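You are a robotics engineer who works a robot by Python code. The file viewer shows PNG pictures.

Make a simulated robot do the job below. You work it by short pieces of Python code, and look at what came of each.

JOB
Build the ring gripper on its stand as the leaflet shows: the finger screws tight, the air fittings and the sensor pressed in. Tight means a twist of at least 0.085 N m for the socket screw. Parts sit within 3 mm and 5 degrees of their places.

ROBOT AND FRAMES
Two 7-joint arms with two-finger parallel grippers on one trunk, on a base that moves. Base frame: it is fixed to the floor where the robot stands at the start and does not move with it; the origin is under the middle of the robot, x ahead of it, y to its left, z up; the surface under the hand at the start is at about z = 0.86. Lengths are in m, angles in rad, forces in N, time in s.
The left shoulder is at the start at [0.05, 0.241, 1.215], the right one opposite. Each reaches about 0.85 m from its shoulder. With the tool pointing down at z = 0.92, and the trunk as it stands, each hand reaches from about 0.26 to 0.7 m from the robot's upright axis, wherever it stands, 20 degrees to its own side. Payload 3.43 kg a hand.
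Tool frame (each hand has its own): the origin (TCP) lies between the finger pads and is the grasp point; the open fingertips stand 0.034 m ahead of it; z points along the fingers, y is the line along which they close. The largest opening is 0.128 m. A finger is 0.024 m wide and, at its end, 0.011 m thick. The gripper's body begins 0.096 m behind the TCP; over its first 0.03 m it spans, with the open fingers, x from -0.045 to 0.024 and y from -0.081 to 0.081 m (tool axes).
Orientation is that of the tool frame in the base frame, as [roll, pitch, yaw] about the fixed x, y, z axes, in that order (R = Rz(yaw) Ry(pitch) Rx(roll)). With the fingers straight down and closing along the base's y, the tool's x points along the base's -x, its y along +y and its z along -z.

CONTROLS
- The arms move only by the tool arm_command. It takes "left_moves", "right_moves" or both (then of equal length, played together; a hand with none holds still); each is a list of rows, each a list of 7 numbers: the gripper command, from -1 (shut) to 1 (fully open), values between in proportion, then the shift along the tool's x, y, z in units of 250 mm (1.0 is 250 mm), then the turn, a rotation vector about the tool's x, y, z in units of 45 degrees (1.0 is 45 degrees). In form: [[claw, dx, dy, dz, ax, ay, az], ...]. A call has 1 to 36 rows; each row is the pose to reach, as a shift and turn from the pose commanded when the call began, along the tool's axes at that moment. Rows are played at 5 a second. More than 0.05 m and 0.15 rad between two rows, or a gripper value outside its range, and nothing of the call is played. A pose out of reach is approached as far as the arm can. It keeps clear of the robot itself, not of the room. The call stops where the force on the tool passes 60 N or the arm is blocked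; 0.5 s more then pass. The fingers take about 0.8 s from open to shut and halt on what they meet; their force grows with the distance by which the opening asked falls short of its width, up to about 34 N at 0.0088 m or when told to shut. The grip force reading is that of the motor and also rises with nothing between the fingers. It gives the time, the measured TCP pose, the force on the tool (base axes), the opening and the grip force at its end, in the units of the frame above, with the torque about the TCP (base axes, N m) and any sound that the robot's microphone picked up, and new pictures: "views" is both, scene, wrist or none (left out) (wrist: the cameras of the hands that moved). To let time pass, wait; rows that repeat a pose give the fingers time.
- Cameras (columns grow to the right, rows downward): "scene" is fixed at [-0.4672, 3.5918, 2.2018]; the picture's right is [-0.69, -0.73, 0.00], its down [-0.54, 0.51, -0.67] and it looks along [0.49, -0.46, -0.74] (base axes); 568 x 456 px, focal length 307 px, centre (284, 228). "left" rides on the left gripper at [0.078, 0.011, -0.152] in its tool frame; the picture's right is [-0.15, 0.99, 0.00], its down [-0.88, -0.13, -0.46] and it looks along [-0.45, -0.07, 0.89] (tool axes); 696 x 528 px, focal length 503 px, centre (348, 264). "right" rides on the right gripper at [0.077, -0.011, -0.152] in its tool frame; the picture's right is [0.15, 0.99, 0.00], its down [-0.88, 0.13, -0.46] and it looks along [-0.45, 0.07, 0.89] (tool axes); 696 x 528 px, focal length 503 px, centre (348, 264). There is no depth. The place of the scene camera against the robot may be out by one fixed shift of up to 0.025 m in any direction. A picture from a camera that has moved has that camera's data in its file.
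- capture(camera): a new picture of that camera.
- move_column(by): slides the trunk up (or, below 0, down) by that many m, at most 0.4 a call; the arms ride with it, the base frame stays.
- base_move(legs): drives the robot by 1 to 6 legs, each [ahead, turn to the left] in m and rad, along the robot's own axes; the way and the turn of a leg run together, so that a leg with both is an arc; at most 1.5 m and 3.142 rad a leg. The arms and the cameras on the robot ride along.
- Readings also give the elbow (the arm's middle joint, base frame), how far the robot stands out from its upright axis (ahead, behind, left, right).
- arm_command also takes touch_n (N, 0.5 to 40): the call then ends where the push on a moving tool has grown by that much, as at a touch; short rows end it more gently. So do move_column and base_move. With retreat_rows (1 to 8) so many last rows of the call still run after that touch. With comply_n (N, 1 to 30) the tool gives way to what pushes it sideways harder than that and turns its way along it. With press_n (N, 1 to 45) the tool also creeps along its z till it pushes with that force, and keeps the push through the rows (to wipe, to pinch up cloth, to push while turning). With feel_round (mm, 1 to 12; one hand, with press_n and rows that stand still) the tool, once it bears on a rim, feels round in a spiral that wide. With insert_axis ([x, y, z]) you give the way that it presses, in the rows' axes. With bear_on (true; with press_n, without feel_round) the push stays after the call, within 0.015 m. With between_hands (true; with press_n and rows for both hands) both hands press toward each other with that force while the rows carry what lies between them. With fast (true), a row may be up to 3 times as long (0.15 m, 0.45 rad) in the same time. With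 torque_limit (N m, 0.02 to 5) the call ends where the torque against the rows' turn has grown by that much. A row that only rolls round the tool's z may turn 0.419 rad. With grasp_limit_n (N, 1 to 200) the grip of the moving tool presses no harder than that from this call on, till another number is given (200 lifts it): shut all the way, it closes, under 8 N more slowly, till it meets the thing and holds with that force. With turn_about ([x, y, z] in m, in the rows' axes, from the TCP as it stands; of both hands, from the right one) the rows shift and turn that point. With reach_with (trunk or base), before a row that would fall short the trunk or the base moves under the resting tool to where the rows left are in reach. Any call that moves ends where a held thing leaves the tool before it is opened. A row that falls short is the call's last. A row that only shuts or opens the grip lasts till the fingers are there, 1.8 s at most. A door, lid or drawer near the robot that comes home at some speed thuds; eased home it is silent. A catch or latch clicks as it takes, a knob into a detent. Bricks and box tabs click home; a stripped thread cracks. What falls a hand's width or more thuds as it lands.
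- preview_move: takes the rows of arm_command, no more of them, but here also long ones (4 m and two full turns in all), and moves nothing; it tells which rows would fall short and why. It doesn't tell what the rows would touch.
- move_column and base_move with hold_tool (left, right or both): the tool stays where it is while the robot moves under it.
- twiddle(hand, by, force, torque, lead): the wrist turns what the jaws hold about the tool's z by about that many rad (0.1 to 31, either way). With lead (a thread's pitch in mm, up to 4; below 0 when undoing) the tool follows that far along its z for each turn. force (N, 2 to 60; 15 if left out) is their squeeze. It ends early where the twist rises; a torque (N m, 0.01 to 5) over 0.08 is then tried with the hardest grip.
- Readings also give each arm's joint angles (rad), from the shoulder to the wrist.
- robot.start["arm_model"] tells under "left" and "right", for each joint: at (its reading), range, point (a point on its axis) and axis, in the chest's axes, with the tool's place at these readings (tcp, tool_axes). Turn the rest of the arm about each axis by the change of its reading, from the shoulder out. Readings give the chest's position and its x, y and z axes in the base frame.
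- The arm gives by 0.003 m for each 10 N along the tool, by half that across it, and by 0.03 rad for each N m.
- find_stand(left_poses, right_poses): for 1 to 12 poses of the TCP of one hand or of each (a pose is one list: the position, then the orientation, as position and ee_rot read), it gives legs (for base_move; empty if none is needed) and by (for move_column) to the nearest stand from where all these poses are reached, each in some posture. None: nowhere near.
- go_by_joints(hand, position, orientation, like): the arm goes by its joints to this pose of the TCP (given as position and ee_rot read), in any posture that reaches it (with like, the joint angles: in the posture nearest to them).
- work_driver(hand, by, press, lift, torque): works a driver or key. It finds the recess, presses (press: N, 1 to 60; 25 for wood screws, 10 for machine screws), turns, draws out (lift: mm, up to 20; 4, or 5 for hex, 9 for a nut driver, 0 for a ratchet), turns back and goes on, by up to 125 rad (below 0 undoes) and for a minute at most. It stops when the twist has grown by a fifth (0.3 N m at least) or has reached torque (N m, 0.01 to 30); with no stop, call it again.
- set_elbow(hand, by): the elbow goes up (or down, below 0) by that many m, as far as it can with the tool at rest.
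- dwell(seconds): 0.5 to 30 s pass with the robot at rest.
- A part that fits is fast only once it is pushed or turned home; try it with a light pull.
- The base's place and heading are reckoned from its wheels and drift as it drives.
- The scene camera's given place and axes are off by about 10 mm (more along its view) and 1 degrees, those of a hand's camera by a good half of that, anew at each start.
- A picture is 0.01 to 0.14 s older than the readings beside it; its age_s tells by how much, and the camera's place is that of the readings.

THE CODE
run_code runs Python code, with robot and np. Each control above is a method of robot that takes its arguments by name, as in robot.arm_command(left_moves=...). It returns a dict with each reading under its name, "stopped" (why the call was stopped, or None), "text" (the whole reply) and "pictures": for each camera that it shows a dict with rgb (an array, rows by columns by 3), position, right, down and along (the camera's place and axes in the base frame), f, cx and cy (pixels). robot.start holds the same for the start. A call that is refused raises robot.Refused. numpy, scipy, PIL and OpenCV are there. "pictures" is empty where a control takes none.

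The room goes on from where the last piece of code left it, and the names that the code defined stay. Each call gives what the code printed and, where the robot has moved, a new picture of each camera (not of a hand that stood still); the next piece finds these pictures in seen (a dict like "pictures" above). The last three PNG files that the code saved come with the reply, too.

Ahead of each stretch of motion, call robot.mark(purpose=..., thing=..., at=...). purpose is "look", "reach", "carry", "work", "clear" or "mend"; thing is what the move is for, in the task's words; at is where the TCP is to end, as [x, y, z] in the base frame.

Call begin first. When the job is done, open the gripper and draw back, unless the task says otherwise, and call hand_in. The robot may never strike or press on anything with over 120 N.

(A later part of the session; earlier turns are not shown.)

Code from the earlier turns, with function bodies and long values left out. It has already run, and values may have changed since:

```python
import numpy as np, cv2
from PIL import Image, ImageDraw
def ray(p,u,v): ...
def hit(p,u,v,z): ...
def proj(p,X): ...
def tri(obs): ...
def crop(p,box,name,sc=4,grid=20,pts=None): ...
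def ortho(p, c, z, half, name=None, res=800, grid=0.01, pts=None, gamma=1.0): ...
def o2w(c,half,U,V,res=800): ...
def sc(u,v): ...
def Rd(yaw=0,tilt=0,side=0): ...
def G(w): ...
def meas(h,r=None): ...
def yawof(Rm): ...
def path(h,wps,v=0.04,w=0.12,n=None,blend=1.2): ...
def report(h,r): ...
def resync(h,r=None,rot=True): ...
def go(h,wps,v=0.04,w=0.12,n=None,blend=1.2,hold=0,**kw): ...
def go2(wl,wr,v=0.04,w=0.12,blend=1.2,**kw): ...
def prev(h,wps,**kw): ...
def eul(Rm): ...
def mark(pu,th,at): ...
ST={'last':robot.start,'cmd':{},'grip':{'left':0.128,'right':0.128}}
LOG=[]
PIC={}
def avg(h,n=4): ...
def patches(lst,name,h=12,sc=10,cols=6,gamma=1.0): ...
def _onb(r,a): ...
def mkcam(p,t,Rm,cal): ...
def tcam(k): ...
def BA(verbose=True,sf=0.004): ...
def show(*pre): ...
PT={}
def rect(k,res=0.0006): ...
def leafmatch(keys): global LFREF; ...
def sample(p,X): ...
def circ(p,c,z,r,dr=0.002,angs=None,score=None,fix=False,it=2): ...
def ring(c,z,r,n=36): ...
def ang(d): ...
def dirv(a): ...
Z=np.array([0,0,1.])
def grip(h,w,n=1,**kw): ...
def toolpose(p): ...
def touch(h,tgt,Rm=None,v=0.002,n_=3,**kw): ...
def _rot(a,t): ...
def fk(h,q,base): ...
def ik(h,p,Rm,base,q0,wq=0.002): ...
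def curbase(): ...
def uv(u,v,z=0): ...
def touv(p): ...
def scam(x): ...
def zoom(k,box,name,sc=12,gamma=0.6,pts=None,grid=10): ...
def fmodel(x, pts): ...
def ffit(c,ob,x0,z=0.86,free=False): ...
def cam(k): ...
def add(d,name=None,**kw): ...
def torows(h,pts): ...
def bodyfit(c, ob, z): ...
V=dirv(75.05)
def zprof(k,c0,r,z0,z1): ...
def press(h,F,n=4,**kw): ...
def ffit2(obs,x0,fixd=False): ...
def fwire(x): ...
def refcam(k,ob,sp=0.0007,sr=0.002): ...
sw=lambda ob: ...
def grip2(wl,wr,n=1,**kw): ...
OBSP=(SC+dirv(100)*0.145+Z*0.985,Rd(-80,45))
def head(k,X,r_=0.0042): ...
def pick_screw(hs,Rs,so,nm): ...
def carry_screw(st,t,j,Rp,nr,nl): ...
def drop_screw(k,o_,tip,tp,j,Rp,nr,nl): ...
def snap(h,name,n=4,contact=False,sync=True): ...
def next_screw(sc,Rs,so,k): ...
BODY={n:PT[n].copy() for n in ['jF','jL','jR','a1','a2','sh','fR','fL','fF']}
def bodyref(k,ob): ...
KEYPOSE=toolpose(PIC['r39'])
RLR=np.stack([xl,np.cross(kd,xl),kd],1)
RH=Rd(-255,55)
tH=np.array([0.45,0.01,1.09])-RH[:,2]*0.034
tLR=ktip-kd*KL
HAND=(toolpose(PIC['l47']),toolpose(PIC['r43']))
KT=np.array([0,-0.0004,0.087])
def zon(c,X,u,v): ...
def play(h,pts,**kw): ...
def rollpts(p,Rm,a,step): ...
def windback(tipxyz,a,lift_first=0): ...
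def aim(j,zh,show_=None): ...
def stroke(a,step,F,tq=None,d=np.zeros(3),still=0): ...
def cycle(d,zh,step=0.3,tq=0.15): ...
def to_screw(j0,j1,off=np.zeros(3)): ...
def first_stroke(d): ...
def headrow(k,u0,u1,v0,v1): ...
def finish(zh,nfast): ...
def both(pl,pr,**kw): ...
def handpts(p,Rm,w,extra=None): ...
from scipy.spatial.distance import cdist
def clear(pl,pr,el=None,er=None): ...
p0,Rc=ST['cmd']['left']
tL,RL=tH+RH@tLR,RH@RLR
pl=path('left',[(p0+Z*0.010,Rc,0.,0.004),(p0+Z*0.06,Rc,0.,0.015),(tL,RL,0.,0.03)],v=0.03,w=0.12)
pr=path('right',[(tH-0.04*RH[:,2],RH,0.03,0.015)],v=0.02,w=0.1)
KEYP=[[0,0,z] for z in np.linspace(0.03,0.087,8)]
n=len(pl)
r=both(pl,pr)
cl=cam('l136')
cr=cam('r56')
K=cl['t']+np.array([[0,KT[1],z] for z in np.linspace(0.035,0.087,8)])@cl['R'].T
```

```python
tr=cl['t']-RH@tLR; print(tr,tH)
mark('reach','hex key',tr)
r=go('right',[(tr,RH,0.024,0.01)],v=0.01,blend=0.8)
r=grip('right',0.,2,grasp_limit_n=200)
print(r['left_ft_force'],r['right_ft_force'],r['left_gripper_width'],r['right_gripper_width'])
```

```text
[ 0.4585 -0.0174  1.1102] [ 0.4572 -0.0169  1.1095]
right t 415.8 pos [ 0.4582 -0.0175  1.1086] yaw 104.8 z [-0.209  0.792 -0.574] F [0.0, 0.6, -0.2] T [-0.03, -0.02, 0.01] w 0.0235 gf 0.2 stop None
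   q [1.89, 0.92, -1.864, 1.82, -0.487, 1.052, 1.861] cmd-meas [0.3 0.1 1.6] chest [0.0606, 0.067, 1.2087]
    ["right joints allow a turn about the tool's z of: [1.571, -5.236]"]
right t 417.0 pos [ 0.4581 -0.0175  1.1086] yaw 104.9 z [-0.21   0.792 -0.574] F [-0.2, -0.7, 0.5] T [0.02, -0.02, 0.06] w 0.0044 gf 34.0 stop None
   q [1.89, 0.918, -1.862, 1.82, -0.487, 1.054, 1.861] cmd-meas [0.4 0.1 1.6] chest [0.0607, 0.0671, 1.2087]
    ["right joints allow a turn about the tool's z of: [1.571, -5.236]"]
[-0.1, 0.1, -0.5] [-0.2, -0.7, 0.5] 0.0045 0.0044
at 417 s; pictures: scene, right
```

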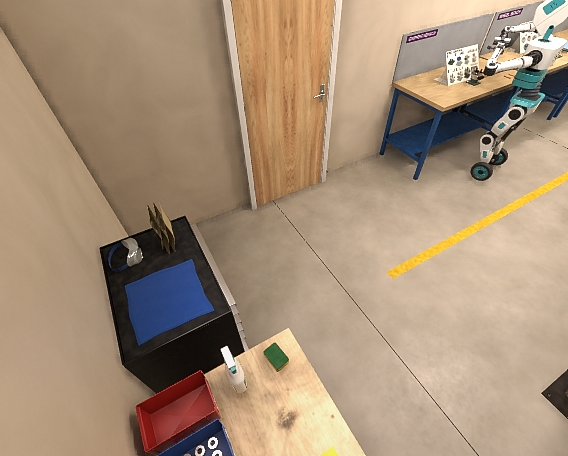

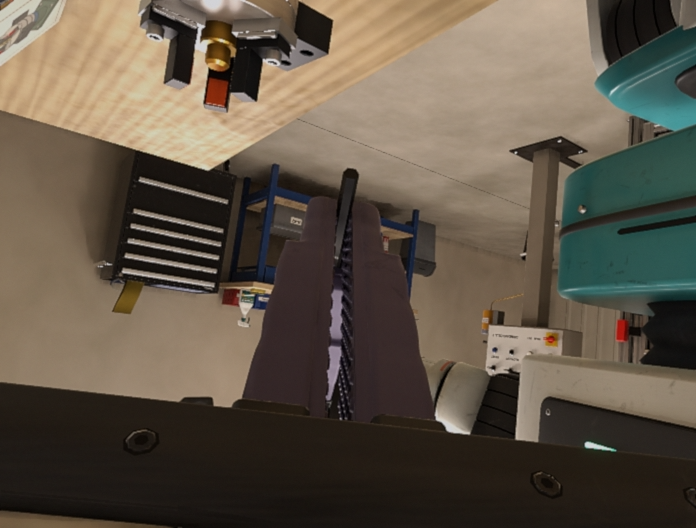

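```python
p0,Rc=ST['cmd']['left']; tb=p0-0.085*Rc[:,2]
r=prev('left',[(tb,Rc,0.024,0.02)])
if 'every row' in r['text']:
    mark('clear','hex key',tb)
    r=grip('left',0.024,1)
    r=go('left',[(tb,Rc,0.024,0.018)],v=0.018)
    snap('left','l137'); snap('right','r57'); print(r['right_gripper_width'])
```

```text
7 every row is in reach
left t 417.8 pos [0.4402 0.0529 1.1178] yaw -165.5 z [ 0.232 -0.862 -0.45 ] F [0.0, 0.8, -0.2] T [0.02, -0.01, 0.01] w 0.0243 gf 0.1 stop None
   q [1.248, 0.925, -1.148, 2.346, 1.417, -0.721, -1.436] cmd-meas [-0.4 -0.5  0.1] chest [0.0607, 0.0671, 1.2087]
    ["left joints allow a turn about the tool's z of: [1.571, -4.538]"]
left t 419.9 pos [0.4193 0.1267 1.1557] yaw -165.5 z [ 0.232 -0.862 -0.45 ] F [-1.3, 0.2, -0.3] T [0.01, 0.02, 0.0] w 0.0243 gf 0.1 stop None
   q [1.241, 1.227, -0.97, 2.412, 1.861, -0.749, -1.731] cmd-meas [ 0.9 -1.1  0.8] chest [0.0607, 0.067, 1.2087]
    ["left joints allow a turn about the tool's z of: [1.222, -4.887]"]
   l137 est [0.4198 0.1259 1.156 ] est-cmd [-0.4  0.4 -0.5] [-1.6 -3.4 -1.2] est-meas [ 0.5 -0.8  0.3]
   r57 est [ 0.4585 -0.0177  1.1093] est-cmd [-0.  -0.3 -0.8] [-0.2 -0.5 -1.6] est-meas [ 0.3 -0.1  0.8]
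0.0044
at 420 s; pictures: scene, left
```

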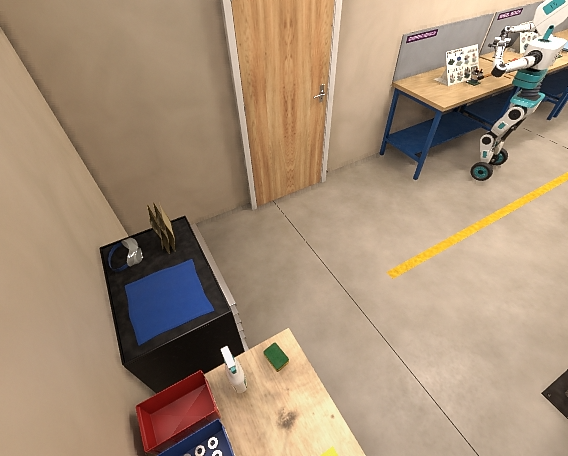

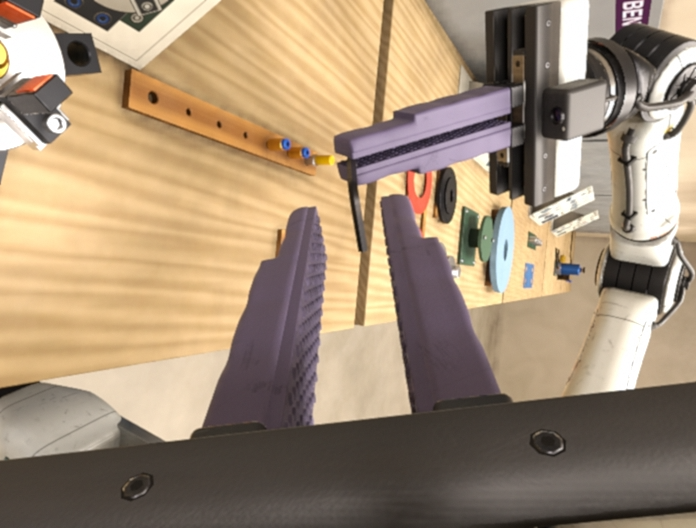

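```python
ks=[k for k,p in PIC.items() if p.get('hand')=='right' and np.linalg.norm(toolpose(p)[0]-KEYPOSE[0])<0.16]
for k in ks: print(k,toolpose(PIC[k])[0].round(4),round(yawof(toolpose(PIC[k])[1]),1))
for k,f in zip(ks[-2:],['a.png','b.png']): Image.fromarray(PIC[k]['rgb']).save(f)
zoom('l137',(300,120,400,260),'c.png',sc=6,gamma=0.7)
pl=path('left',[(np.array([0.46,0.27,1.10]),Rd(-105,50),0.07,0.025),(OBSP[0],OBSP[1],0.128,0.02)],v=0.03,w=0.12)
pr=path('right',[(np.array([0.46,-0.13,1.06]),Rd(-185,25),0.,0.03),(KEYPOSE[0]+[0.03,0.02,0.08],Rd(-112,28),0.,0.03),(KEYPOSE[0]+Z*0.018,KEYPOSE[1],0.,0.015)],v=0.03,w=0.13)
print(len(pl),len(pr)); KR=[tLR+RLR@np.array([0,0,z]) for z in np.linspace(-0.04,0.087,12)]
clear(pl,pr,None,KR)
n=max(len(pl),len(pr)); print(robot.preview_move(left_moves=torows('left',pl+[pl[-1]]*(n-len(pl))),right_moves=torows('right',pr+[pr[-1]]*(n-len(pr))))['text'][:500])
print([round(handpts(*a)[:,2].min(),3) for a in pl]); print([round(max(touv(q)[0] for q in handpts(*a)),3) for a in pl]); print([round(handpts(*a,KR)[:,2].min(),3) for a in pr])
```

```text
r37 [ 0.3111 -0.2156  0.9331] -104.0
r38 [ 0.3064 -0.2345  0.8964] -104.6
r39 [ 0.3066 -0.2337  0.8964] -104.9
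r40 [ 0.3083 -0.2296  0.9164] -104.9
20 28
clear [21, 30, 57, 89, 123, 158, 194, 214, 225, 239, 256, 272, 281, 289, 301, 308, 312, 311, 302, 297, 296, 299, 302, 305, 309, 314, 317, 318]
every row is in reach
[np.float64(1.118), np.float64(1.113), np.float64(1.105), np.float64(1.098), np.float64(1.091), np.float64(1.085), np.float64(1.08), np.float64(1.076), np.float64(1.073), np.float64(1.071), np.float64(1.069), np.float64(1.068), np.float64(1.06), np.float64(1.044), np.float64(1.025), np.float64(1.006), np.float64(0.986), np.float64(0.968), np.float64(0.957), np.float64(0.952)]
[np.float64(0.405), np.float64(0.408), np.float64(0.412), np.float64(0.415), np.float64(0.417), np.float64(0.422), np.float64(0.43), np.float64(0.437), np.float64(0.443), np.float64(0.448), np.float64(0.452), np.float64(0.454), np.float64(0.455), np.float64(0.457), np.float64(0.458), np.float64(0.459), np.float64(0.467), np.float64(0.476), np.float64(0.481), np.float64(0.483)]
[np.float64(1.077), np.float64(1.074), np.float64(1.07), np.float64(1.064), np.float64(1.058), np.float64(1.053), np.float64(1.047), np.float64(1.042), np.float64(1.037), np.float64(1.032), np.float64(1.027), np.float64(1.021), np.float64(1.013), np.float64(1.005), np.float64(0.997), np.float64(0.989), np.float64(0.98), np.float64(0.972), np.float64(0.964), np.float64(0.956), np.float64(0.947), np.float64(0.937), np.float64(0.926), np.float64(0.913), np.float64(0.901), np.float64(0.889), np.float64(0.882), np.float64(0.879)]
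at 420 s; pictures: scene, a.png, b.png, c.png
```

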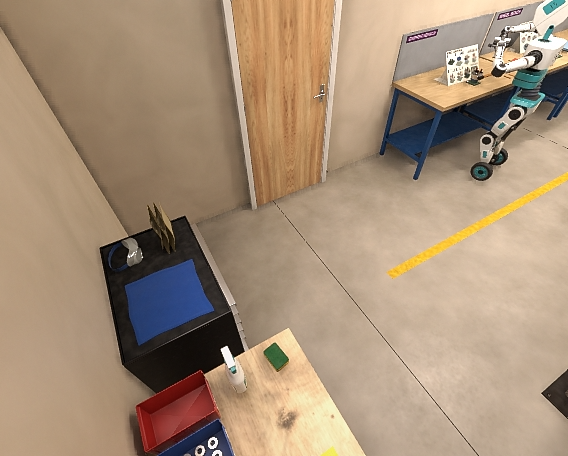

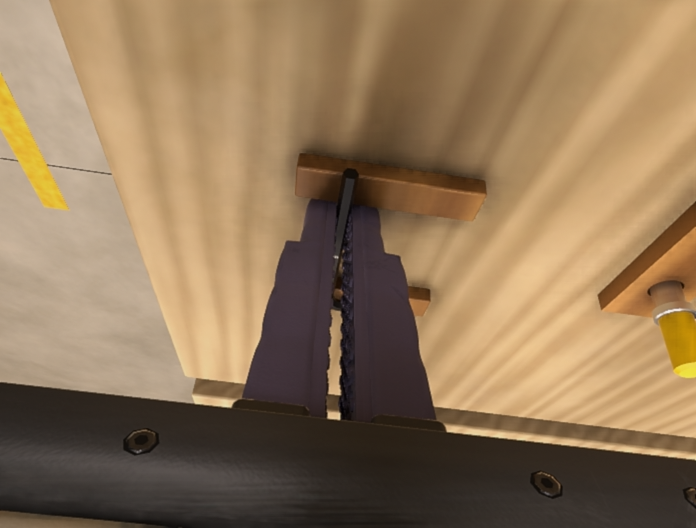

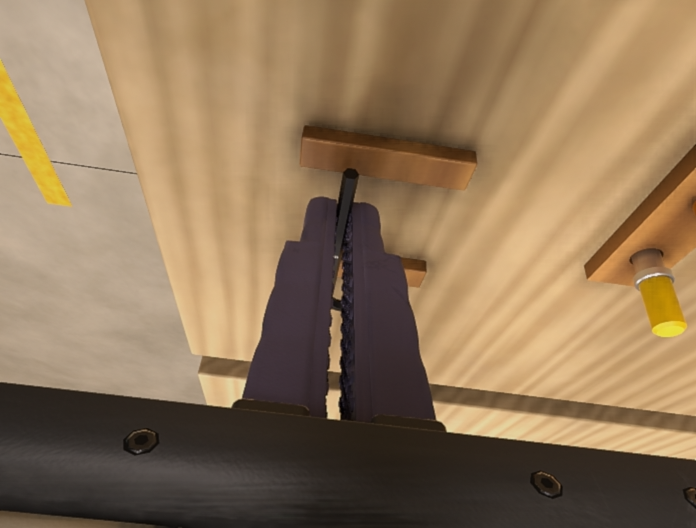

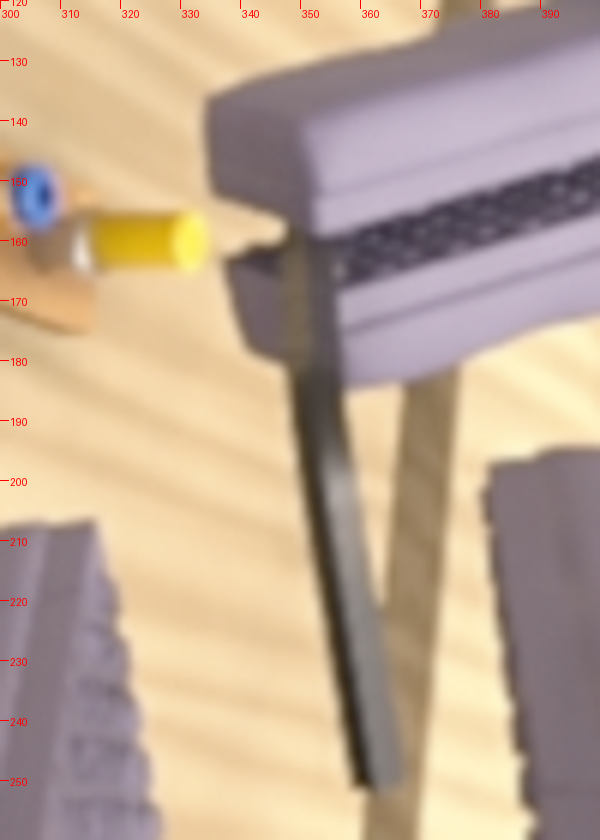

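```python
mark('carry','hex key',KEYPOSE[0])
p0,Rc=ST['cmd']['right']
r=both(pl,[(p0,Rc,0.)]+pr)
snap('right','r58'); snap('left','l138')
im=np.hstack([PIC['r40']['rgb'][100:330,270:500],PIC['r58']['rgb'][100:330,270:500]]); Image.fromarray(im).resize((1380,690),Image.BICUBIC).save('a.png')
```

```text
left t 425.9 pos [0.4877 0.2685 0.9855] yaw -80.0 z [ 0.127 -0.696 -0.707] F [0.6, 1.0, -0.3] T [0.01, 0.02, -0.01] w 0.126 gf 0.1 stop None
   q [1.115, 1.332, -1.236, 1.983, 2.04, -0.967, -0.948] cmd-meas [-0.3  0.5 -0.5] chest [0.0606, 0.067, 1.2081]
    ["left joints allow a turn about the tool's z of: [2.094, -4.014]", "right joints allow a turn about the tool's z of: [2.793, -3.142]"]
right t 425.9 pos [ 0.3088 -0.235   0.9157] yaw -104.7 z [-0.124 -0.455 -0.882] F [0.1, -0.9, 0.0] T [-0.01, 0.01, 0.0] w 0.0044 gf 34.3 stop None
   q [1.733, 0.873, -2.11, 2.429, -1.71, 1.702, 0.22] cmd-meas [-2.2  1.3 -1.3] chest [0.0606, 0.067, 1.2081]
    ["left joints allow a turn about the tool's z of: [2.094, -4.014]", "right joints allow a turn about the tool's z of: [2.793, -3.142]"]
   r58 est [ 0.3074 -0.234   0.9151] est-cmd [ 0.9 -0.3  0.7] [-1.5  1.2  1.8] est-meas [-1.4  1.  -0.6]
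   l138 est [0.4876 0.269  0.9852] est-cmd [0.2 0.  0.2] [-0.4 -2.8 -0.3] est-meas [-0.1  0.5 -0.3]
at 426 s; pictures: scene, right, left, a.png
```

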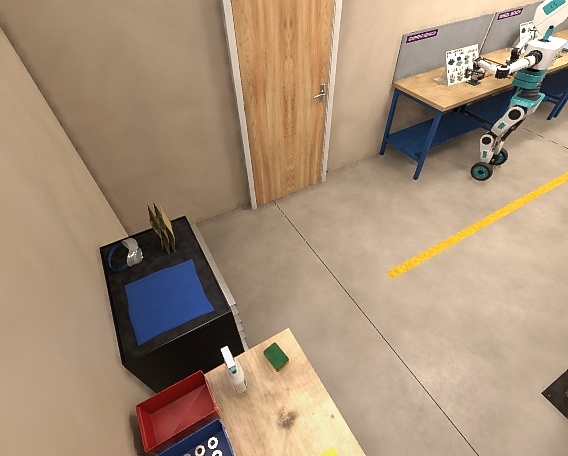

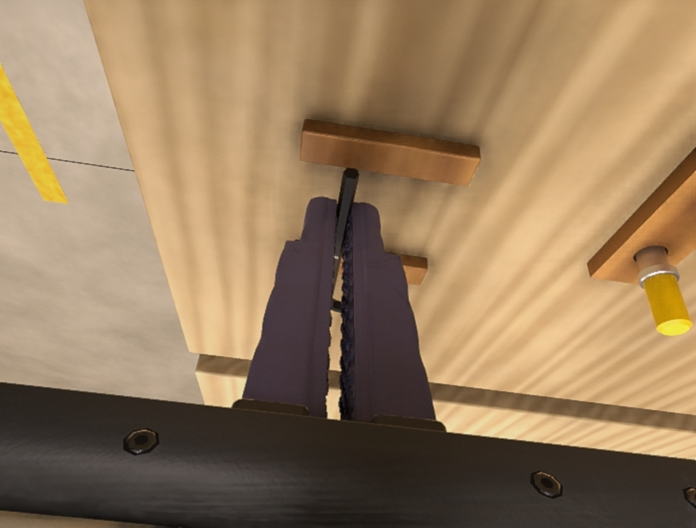

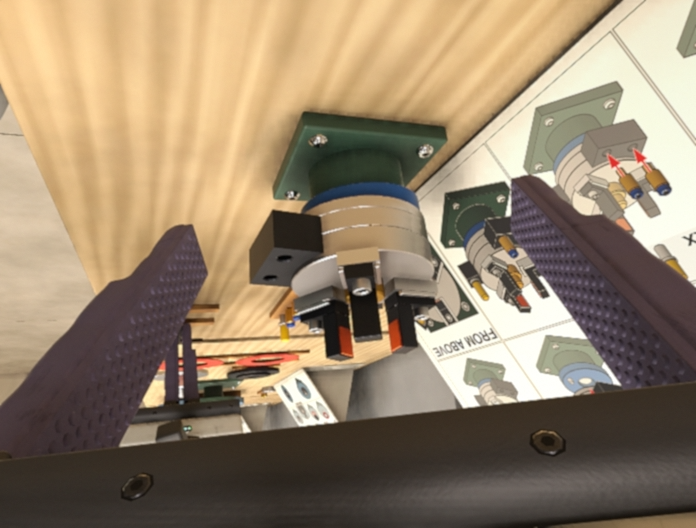

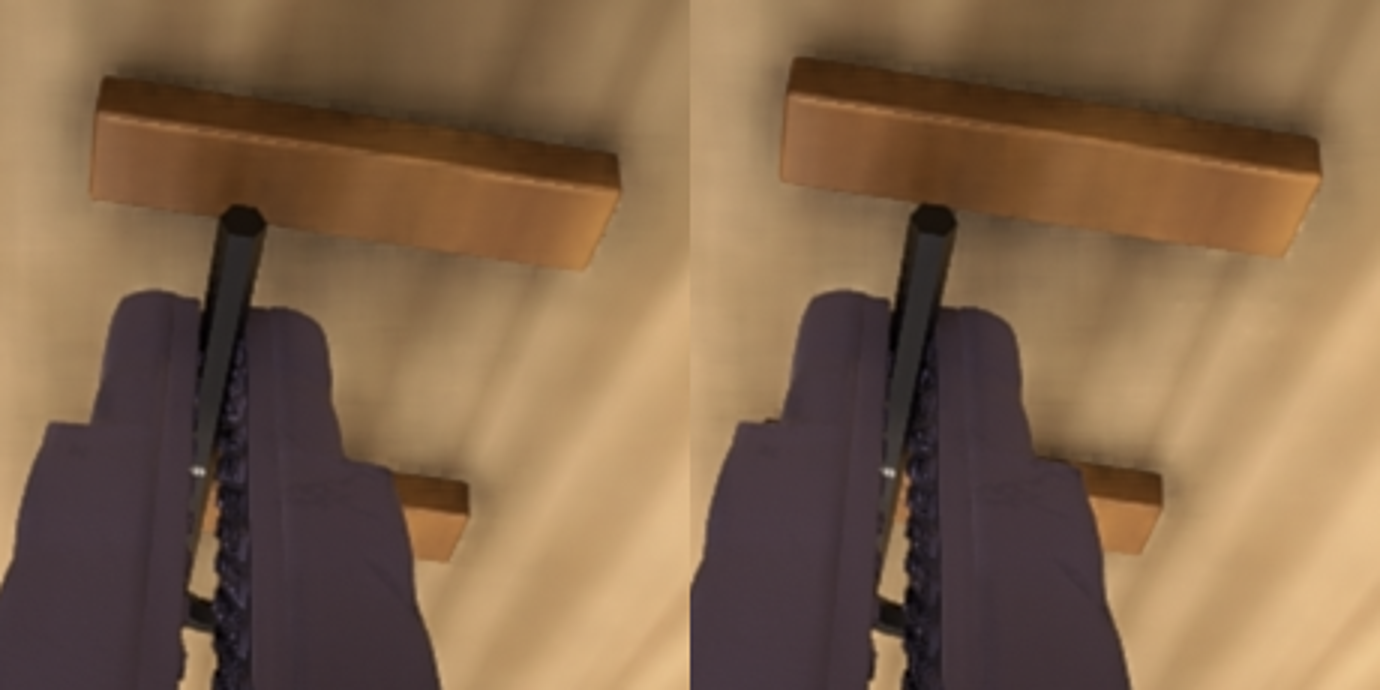

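```python
r=touch('right',KEYPOSE[0]-Z*0.0003,KEYPOSE[1],v=0.004,n_=2.5)
snap('right','r59',contact=True)
mark('clear','hex key',KEYPOSE[0]-0.04*KEYPOSE[1][:,2])
r=grip('right',0.017,1)
snap('right','r60')
im=np.hstack([PIC['r38']['rgb'][100:330,270:500],PIC['r60']['rgb'][100:330,270:500]]); Image.fromarray(im).resize((1380,690),Image.BICUBIC).save('a.png')
```

```text
right t 427.6 pos [ 0.3056 -0.233   0.8975] yaw -104.7 z [-0.124 -0.455 -0.882] F [-0.3, 0.6, 0.5] T [-0.01, 0.03, -0.01] w 0.0044 gf 34.1 stop None
   q [1.681, 0.857, -2.138, 2.409, -1.772, 1.676, 0.237] cmd-meas [ 1.  -0.7 -1.4] chest [0.0607, 0.0671, 1.2081]
    ["right joints allow a turn about the tool's z of: [2.793, -3.316]"]
   r59 est [ 0.3053 -0.2332  0.8973] est-cmd [-1.2  0.5  1.2] [-2.4  1.9  3.5] est-meas [-0.3 -0.2 -0.2]
right t 428.4 pos [ 0.3056 -0.233   0.8975] yaw -104.7 z [-0.124 -0.455 -0.882] F [-0.4, 0.0, 0.4] T [0.05, -0.01, 0.02] w 0.0175 gf 0.1 stop None
   q [1.681, 0.857, -2.138, 2.409, -1.772, 1.676, 0.237] cmd-meas [-0.3 -0.2 -0.2] chest [0.0607, 0.0671, 1.2081]
    ["right joints allow a turn about the tool's z of: [2.793, -3.316]"]
   r60 est [ 0.3053 -0.2332  0.8972] est-cmd [-0.  0. -0.] [ 0.  0. -0.] est-meas [-0.3 -0.2 -0.3]
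at 428 s; pictures: scene, right, a.png
```

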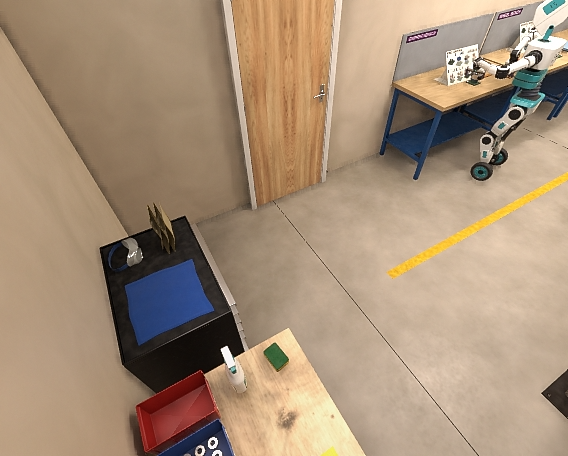

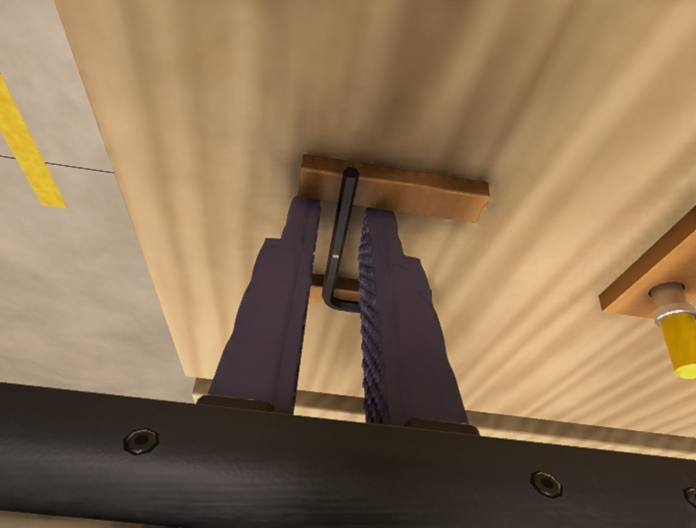

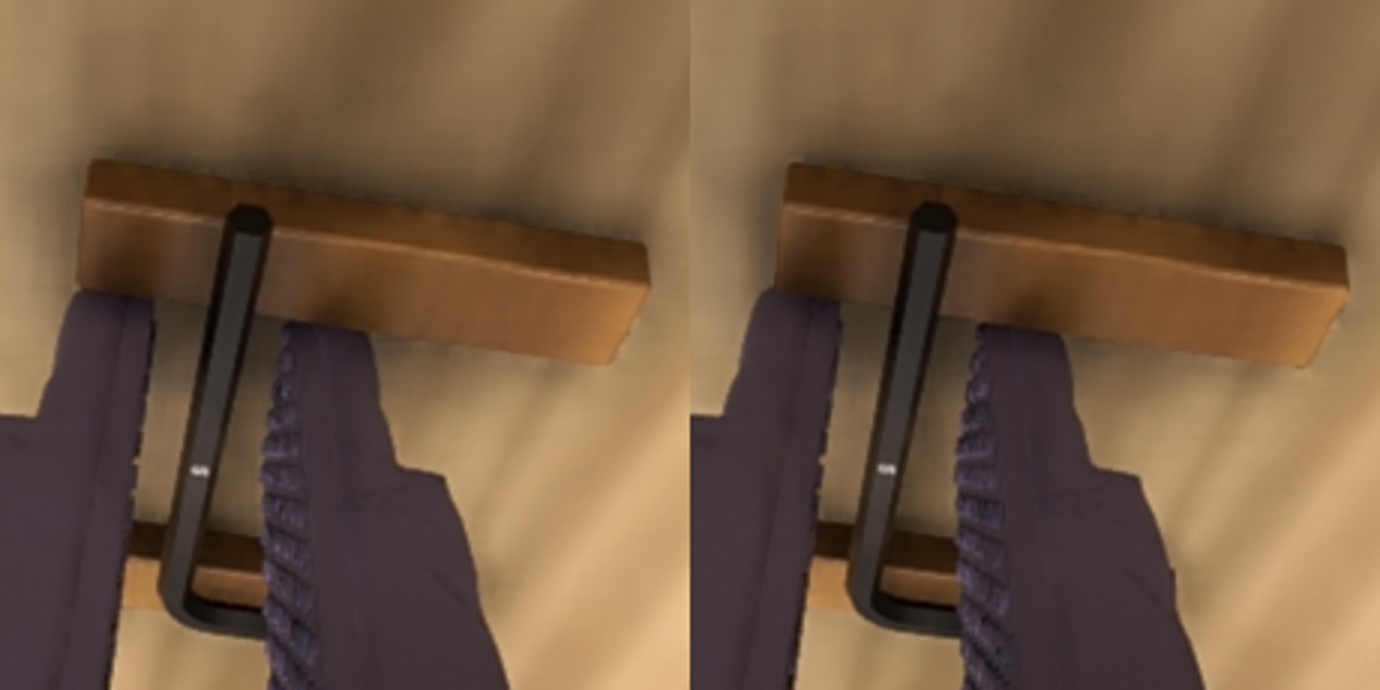

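```python
L=[]
for k,p in PIC.items():
    if p.get('hand') not in ('left','right'): continue
    try: c=cam(k)
    except Exception as e: continue
    X=PT['fit2']; d=X-np.array(c['position'])
    if d@np.array(c['along'])<0.05: continue
    u=np.ravel(proj(c,X))
    if 30<u[0]<666 and 30<u[1]<400: L.append((round(np.linalg.norm(d),3),k,u.round(0).tolist(),round(np.degrees(np.arcsin(-d[2]/np.linalg.norm(d))))))
L.sort(); print(L[:30])
def side(k,P,name=None,z0=0.855,z1=0.915,hw=0.02,sc=12000,gamma=0.7,c=None):
    c=cam(k) if c is None else c; d=np.array(P)-np.array(c['position']); e=np.cross(d,Z); e/=np.linalg.norm(e)
    a=np.arange(-hw,hw,1/sc); z=np.arange(z1,z0,-1/sc); A,ZZ=np.meshgrid(a,z)
    X=np.stack([P[0]+A*e[0],P[1]+A*e[1],ZZ],-1).reshape(-1,3); u=proj(c,X).reshape(*A.shape,2)
    im=cv2.remap(PIC[k]['rgb'],(u[...,0]-0.5).astype('f4'),(u[...,1]-0.5).astype('f4'),cv2.INTER_CUBIC); im=Image.fromarray((255*(im/255.)**gamma).astype('u1')); dr=ImageDraw.Draw(im)
    for zz in np.arange(np.ceil(z0*200)/200,z1,0.005): y=(z1-zz)*sc; dr.line([(0,y),(25,y)],fill='red'); dr.line([(hw*sc-3,y),(hw*sc+3,y)],fill='red'); dr.text((28,y-5),'%.3f'%zz,fill='red')
    for aa in np.arange(-hw,hw,0.005): dr.line([((aa+hw)*sc,0),((aa+hw)*sc,12)],fill='red')
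    dr.text((hw*sc+20,15),'%s el %.0f'%(k,np.degrees(np.arcsin(-d[2]/np.linalg.norm(d)))),fill='blue')
    if name: im.save(name)
    return im
def hcat(ims,name): Image.fromarray(np.hstack([np.array(i) for i in ims])).save(name)
hcat([side('l136',PT[n]) for n in ('fit1','fit2','sen')],'a.png')
hcat([side(k,PT['sen']) for k in ('r58','r37')]+[side('r37',PT['fit2'])],'b.png')
zoom('l138',(440,80,696,320),'c.png',sc=4,gamma=1,grid=20)
```

```text
[(np.float64(0.241), 'r33', [409.0, 379.0], 49), (np.float64(0.325), 'r3', [44.0, 270.0], 49), (np.float64(0.445), 'r11', [602.0, 364.0], 45), (np.float64(0.445), 'r12', [603.0, 364.0], 45), (np.float64(0.445), 'r13', [603.0, 364.0], 45), (np.float64(0.445), 'r14', [603.0, 364.0], 45), (np.float64(0.47), 'r2', [124.0, 147.0], 63), (np.float64(0.475), 'r0', [187.0, 222.0], 62), (np.float64(0.549), 'l136', [303.0, 171.0], 33), (np.float64(0.549), 'l46', [304.0, 170.0], 33), (np.float64(0.549), 'l47', [303.0, 170.0], 33), (np.float64(0.549), 'l48', [304.0, 170.0], 33), (np.float64(0.565), 'l25', [255.0, 289.0], 16), (np.float64(0.568), 'l24', [255.0, 282.0], 17), (np.float64(0.582), 'l23', [263.0, 282.0], 17), (np.float64(0.599), 'l45', [309.0, 157.0], 33), (np.float64(0.63), 'l137', [308.0, 152.0], 33), (np.float64(0.703), 'l35', [290.0, 327.0], 12), (np.float64(0.703), 'l36', [290.0, 327.0], 12), (np.float64(0.703), 'l37', [290.0, 327.0], 12), (np.float64(0.703), 'l37a', [290.0, 327.0], 12), (np.float64(0.703), 'l38', [290.0, 327.0], 12), (np.float64(0.703), 'l39', [290.0, 327.0], 12), (np.float64(0.703), 'l40', [290.0, 327.0], 12), (np.float64(0.703), 'l40a', [290.0, 327.0], 12), (np.float64(0.704), 'l138', [292.0, 327.0], 12), (np.float64(0.704), 'l33', [291.0, 326.0], 12), (np.float64(0.704), 'l34', [290.0, 327.0], 12), (np.float64(0.704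), 'l41', [290.0, 327.0], 12), (np.float64(0.704), 'l42', [290.0, 327.0], 12)]
at 428 s; pictures: a.png, b.png, c.png
```

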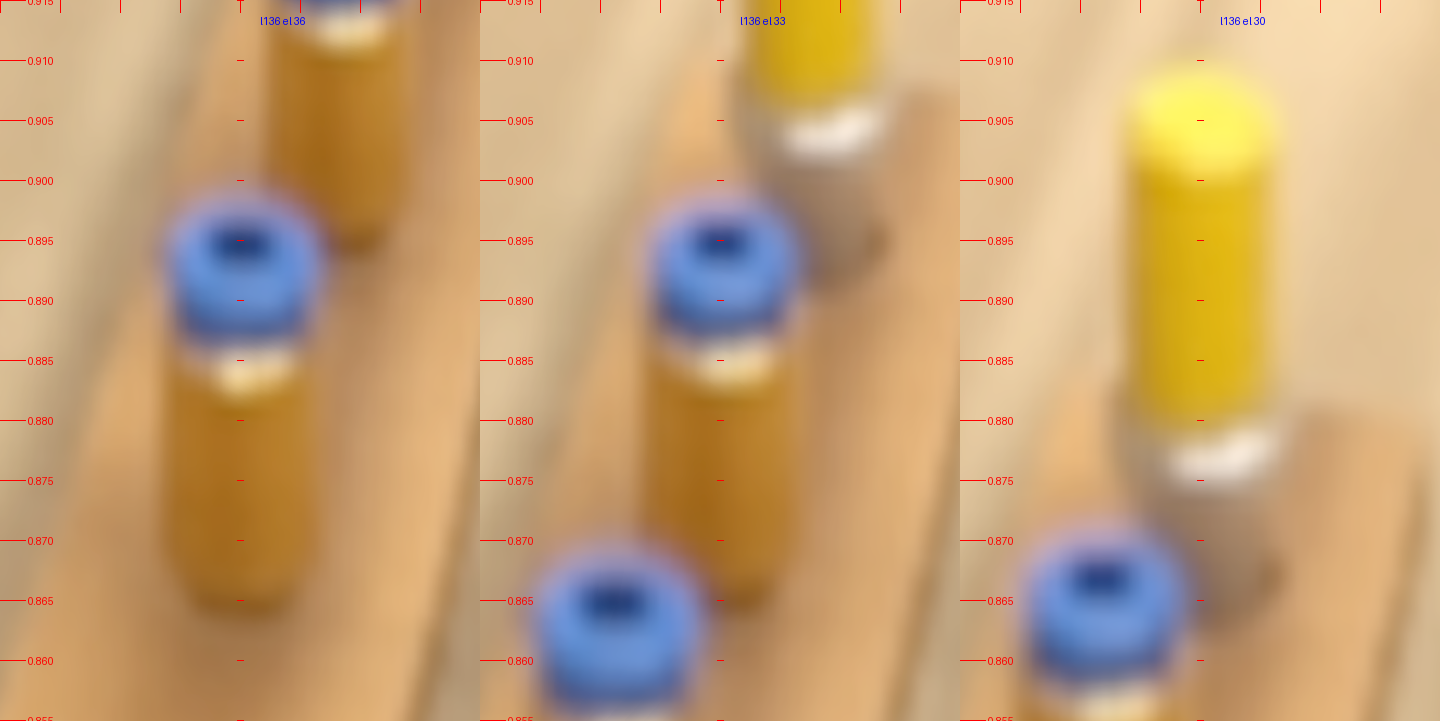

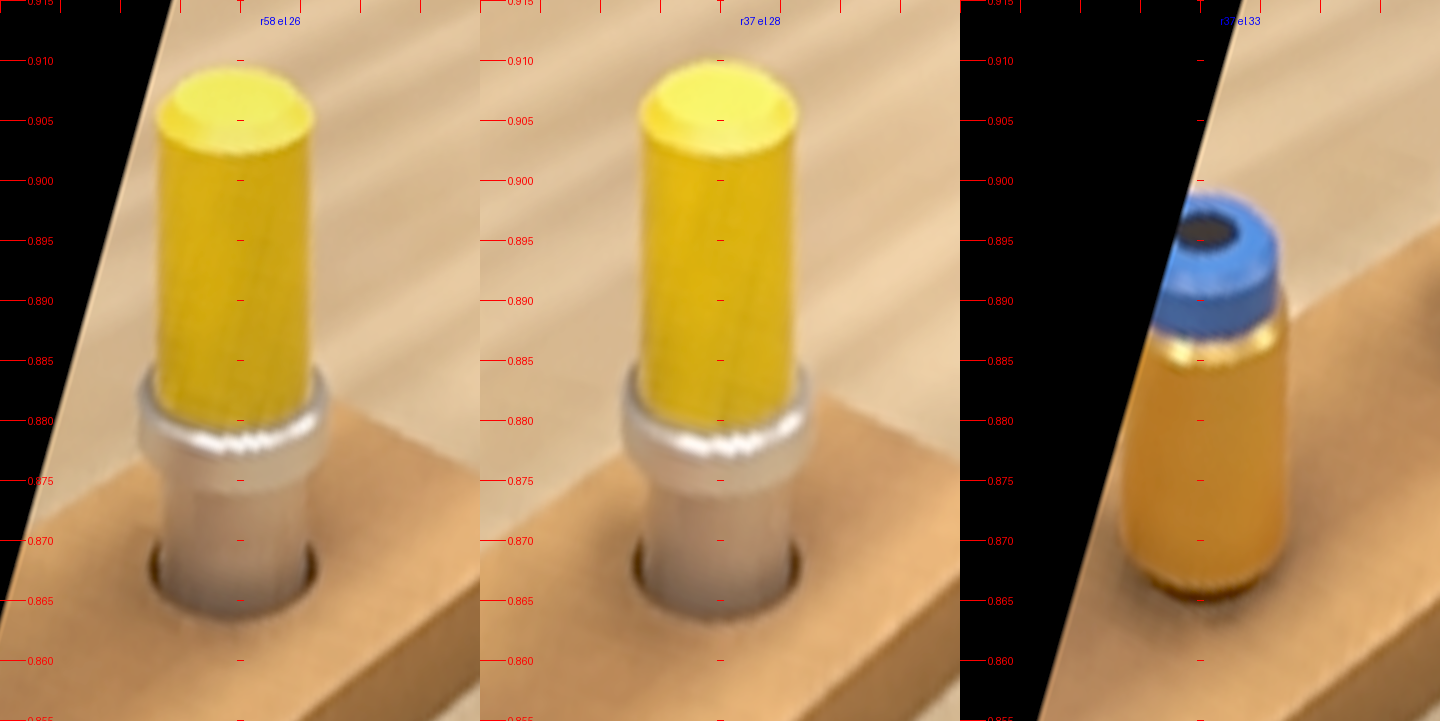

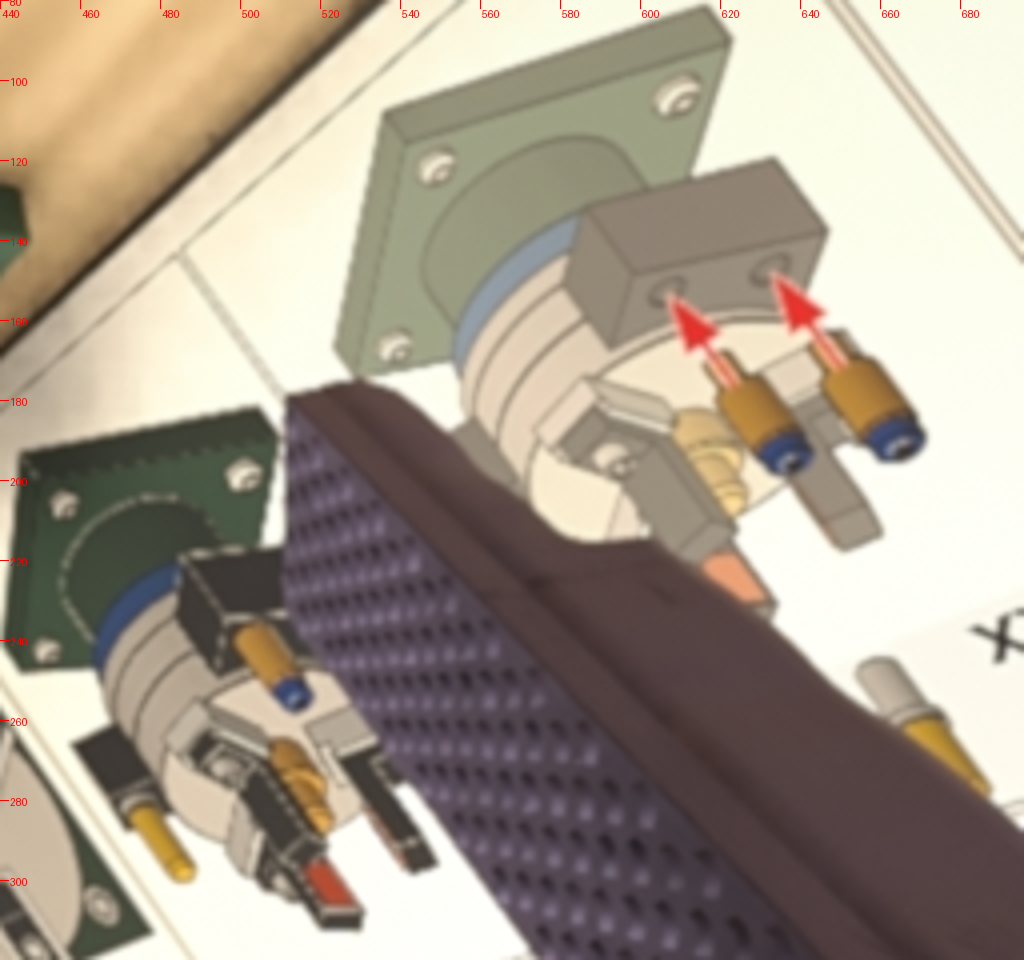

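```python
RF=Rd(-105); p0,Rc=ST['cmd']['right']; P=PT['fit1']
wps=[(p0-0.035*Rc[:,2],Rc,0.017,0.012),(np.r_[P[0]-0.05,P[1],0.965],Rd(-105,5),0.03,0.025),(np.r_[P[:2],0.944],RF,0.03,0.015)]
r=prev('right',wps)
if 'every row' in r['text']:
    mark('reach','air fitting',np.r_[P[:2],0.9105])
    r=go('right',wps,v=0.025)
    snap('right','r61'); c=cam('r61')
    o=circ(c,P[:2],0.8958,0.0026,0.001,score=(0,0,1),it=3); print(o)
    o2=circ(c,PT['fit2'][:2],0.8958,0.0026,0.001,score=(0,0,1),it=3); print(o2)
    u=np.ravel(proj(c,P)); zoom('r61',(int(u[0])-50,int(u[1])-50,int(u[0])+50,int(u[1])+50),'a.png',sc=8,gamma=0.8,pts=proj(c,np.r_[ring(o[0],0.8958,o[1],12),ring(o[0],0.889,0.007,24)]))
```

```text
14 every row is in reach
right t 431.5 pos [ 0.4638 -0.2143  0.9434] yaw -105.0 z [ 0.004  0.    -1.   ] F [0.0, 0.2, 0.8] T [0.02, 0.03, 0.02] w 0.0308 gf 0.0 stop None
   q [1.787, 1.04, -1.922, 2.009, -1.543, 1.377, -0.386] cmd-meas [-1.3 -0.2  0.6] chest [0.0605, 0.0681, 1.2068]
    ["right joints allow a turn about the tool's z of: [3.316, -2.618]"]
   r61 est [ 0.4634 -0.2144  0.9433] est-cmd [ 0.8  0.1 -0.7] [-1.3 -2.3 -0.9] est-meas [-0.4 -0.1 -0.1]
(array([ 0.4622, -0.2135]), 0.00282, 3e-05)
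(array([ 0.4514, -0.254 ]), 0.00281, 3e-05)
at 432 s; pictures: scene, right, a.png
```

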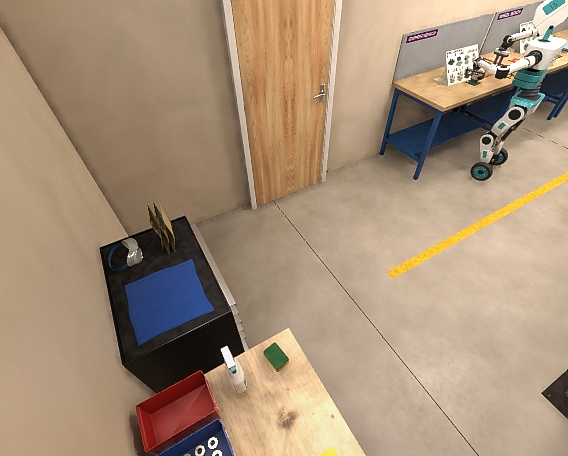

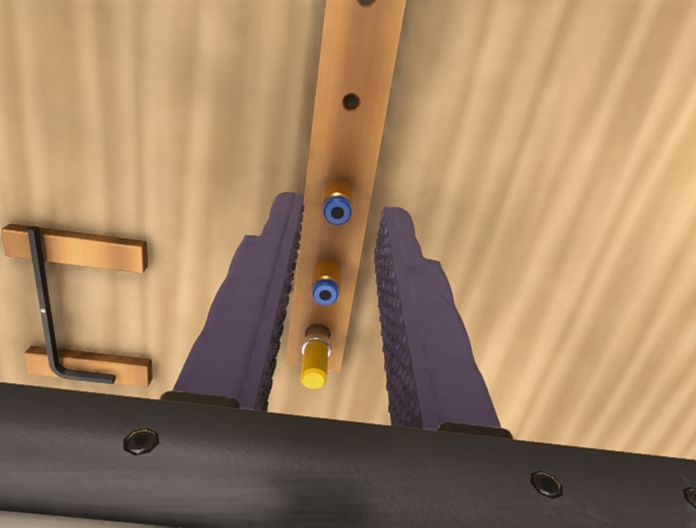

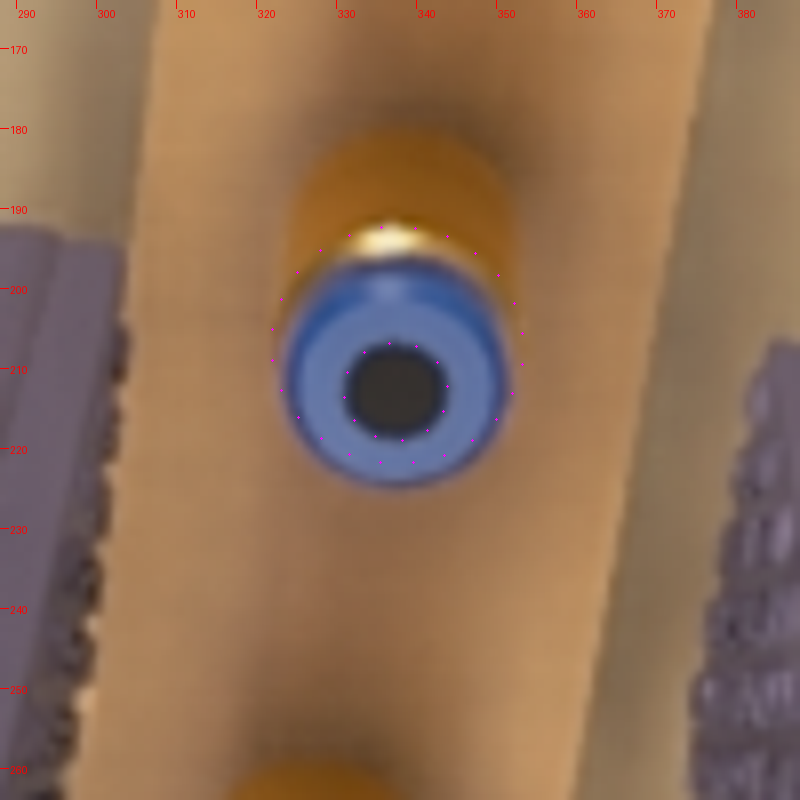

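```python
F1=np.r_[o[0],0.8958]; F2=np.r_[o2[0],0.8958]
r=go('right',[(np.r_[F1[:2],0.9105],RF,0.023,0.01)],v=0.01,blend=0.8)
r=grip('right',0.,2,grasp_limit_n=200)
snap('right','r62'); c=cam('r62')
o=circ(c,c['t'][:2],0.8958,0.0028,0.0012,score=(0,0,1),it=3); print(o)
u1=np.ravel(proj(cam('r61'),F1)); u2=np.ravel(proj(c,np.r_[o[0],0.8958]))
print(tri([(cam('r61'),*u1),(c,*u2)]))
print('top in tool',(np.r_[o[0],0.8958]-c['t'])@c['R'])
u=u2; zoom('r62',(int(u[0])-50,int(u[1])-70,int(u[0])+50,int(u[1])+30),'a.png',sc=8,gamma=0.7,pts=proj(c,np.r_[ring(o[0],0.8958,o[1],12),ring(o[0],0.871,0.007,24)]))
```

```text
right t 432.8 pos [ 0.4624 -0.2136  0.9106] yaw -105.0 z [ 0.001 -0.001 -1.   ] F [-0.1, -0.1, 0.1] T [0.03, 0.01, 0.02] w 0.0237 gf 0.1 stop None
   q [1.716, 1.028, -1.948, 2.0, -1.611, 1.312, -0.368] cmd-meas [-0.2  0.1 -0.1] chest [0.0604, 0.0681, 1.2068]
    ["right joints allow a turn about the tool's z of: [3.316, -2.618]"]
right t 433.8 pos [ 0.4627 -0.214   0.9107] yaw -105.0 z [ 0.001 -0.001 -1.   ] F [0.7, 0.3, -0.3] T [0.03, 0.0, -0.02] w 0.0126 gf 34.1 stop None
   q [1.716, 1.028, -1.946, 1.998, -1.611, 1.314, -0.37] cmd-meas [-0.5  0.5 -0.2] chest [0.0604, 0.0681, 1.2068]
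    ["right joints allow a turn about the tool's z of: [3.316, -2.618]"]
   r62 est [ 0.4621 -0.2134  0.9108] est-cmd [-0.2  0.1  0.3] [-2.2 -0.7 -0.7] est-meas [-0.6  0.6  0.1]
(array([ 0.4621, -0.2136]), 0.00287, 0.0)
(array([ 0.4622, -0.2132,  0.8968]), [0.0001, 0.0001])
top in tool [-0.0001  0.0001  0.015 ]
at 434 s; pictures: scene, right, a.png
```

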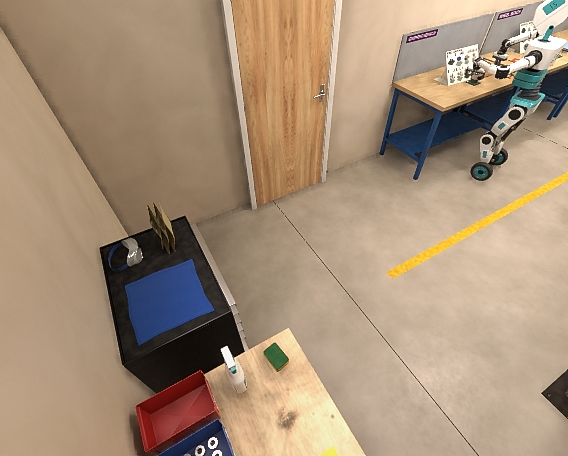

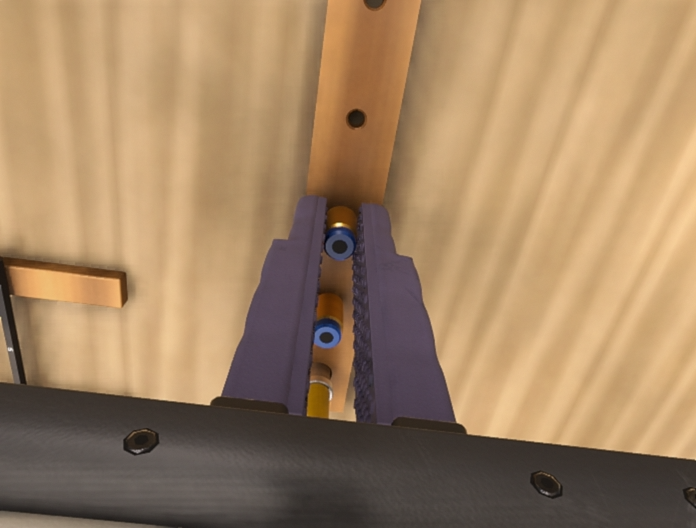

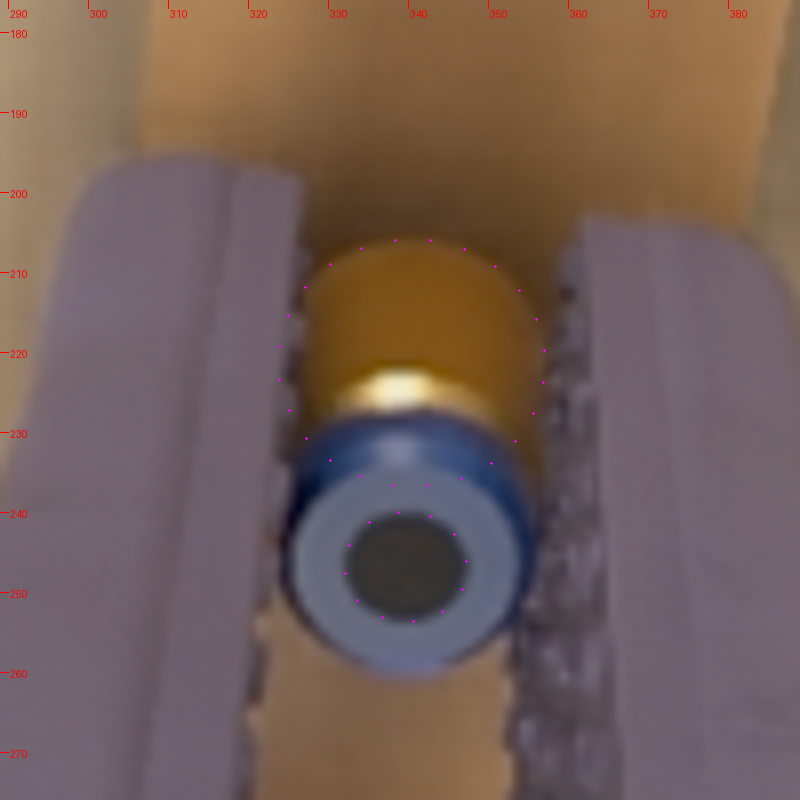

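```python
def carry_to(H,tipz,thing,via,hov=0.015):
    p0,Rc=ST['cmd']['right']; tgt=np.r_[H[:2],0.944+tipz+hov]
    wps=[(p0+Z*0.02,Rc,0.,0.007),(p0+Z*0.05,Rc,0.,0.02),(np.r_[via[0],p0[1]+0.13,1.03],RF,0.,0.04),(np.array(via),RF,0.,0.04),(tgt+Z*0.025,RF,0.,0.02),(tgt,RF,0.,0.01)]
    r=prev('right',wps); assert 'every row' in r['text']
    pr=path('right',wps,v=0.04); clear([(*ST['cmd']['left'],0.128)],pr)
    mark('carry',thing,tgt-Z*(hov+0.01))
    return go('right',wps,v=0.04)
TIPZ=0.0508
r=carry_to(BODY['a2']+[-0.0012,0.0008,0],TIPZ,'air fitting',[0.445,0.08,1.055])
snap('right','r63'); snap('left','l139'); c=cam('r63')
o=circ(c,BODY['a1'][:2]+[-0.001,0.001],0.944,0.0045,0.002,it=3); print(o)
top=circ(c,c['t'][:2],c['t'][2]-0.015,0.0028,0.0012,score=(0,0,1),it=3); print(top,c['t'])
zoom('r63',(280,80,420,270),'a.png',sc=5,gamma=0.6,pts=proj(c,np.r_[ring(o[0],0.944,o[1],12),ring(o[0]-V[:2]*0.028,0.944,o[1],12)]))
side('l139',c['t'],'b.png',z0=0.93,z1=0.99,hw=0.03,gamma=0.6)
```

```text
20 every row is in reach
clear [345, 346, 348, 351, 352, 345, 327, 307, 289, 263, 231, 196, 162, 134, 114, 98, 89, 86, 85, 85]
right t 438.1 pos [0.456  0.126  1.0126] yaw -105.1 z [-0.003  0.002 -1.   ] F [-1.0, -0.1, 0.3] T [0.01, 0.0, -0.01] w 0.0126 gf 33.6 stop None
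   q [1.836, 0.017, -1.73, 1.552, -1.297, 1.428, 0.161] cmd-meas [-2.4  1.8 -2.8] chest [0.0604, 0.0681, 1.2071]
    ["right joints allow a turn about the tool's z of: [3.142, -3.142]"]
   RESYNC
   r63 est [0.4555 0.1264 1.012 ] est-cmd [-0.5  0.4 -0.6] [-0.4  0.2 -0. ] est-meas [-0.5  0.4 -0.6]
   l139 est [0.4876 0.2691 0.9852] est-cmd [ 0.1  0.  -0. ] [-0.3 -2.1 -0.2] est-meas [-0.1  0.5 -0.2]
(array([0.4616, 0.155 ]), 0.00474, 0.00057)
(array([0.4555, 0.1263]), 0.00286, 1e-05) [0.4555 0.1264 1.012 ]
at 438 s; pictures: scene, right, a.png, b.png
```

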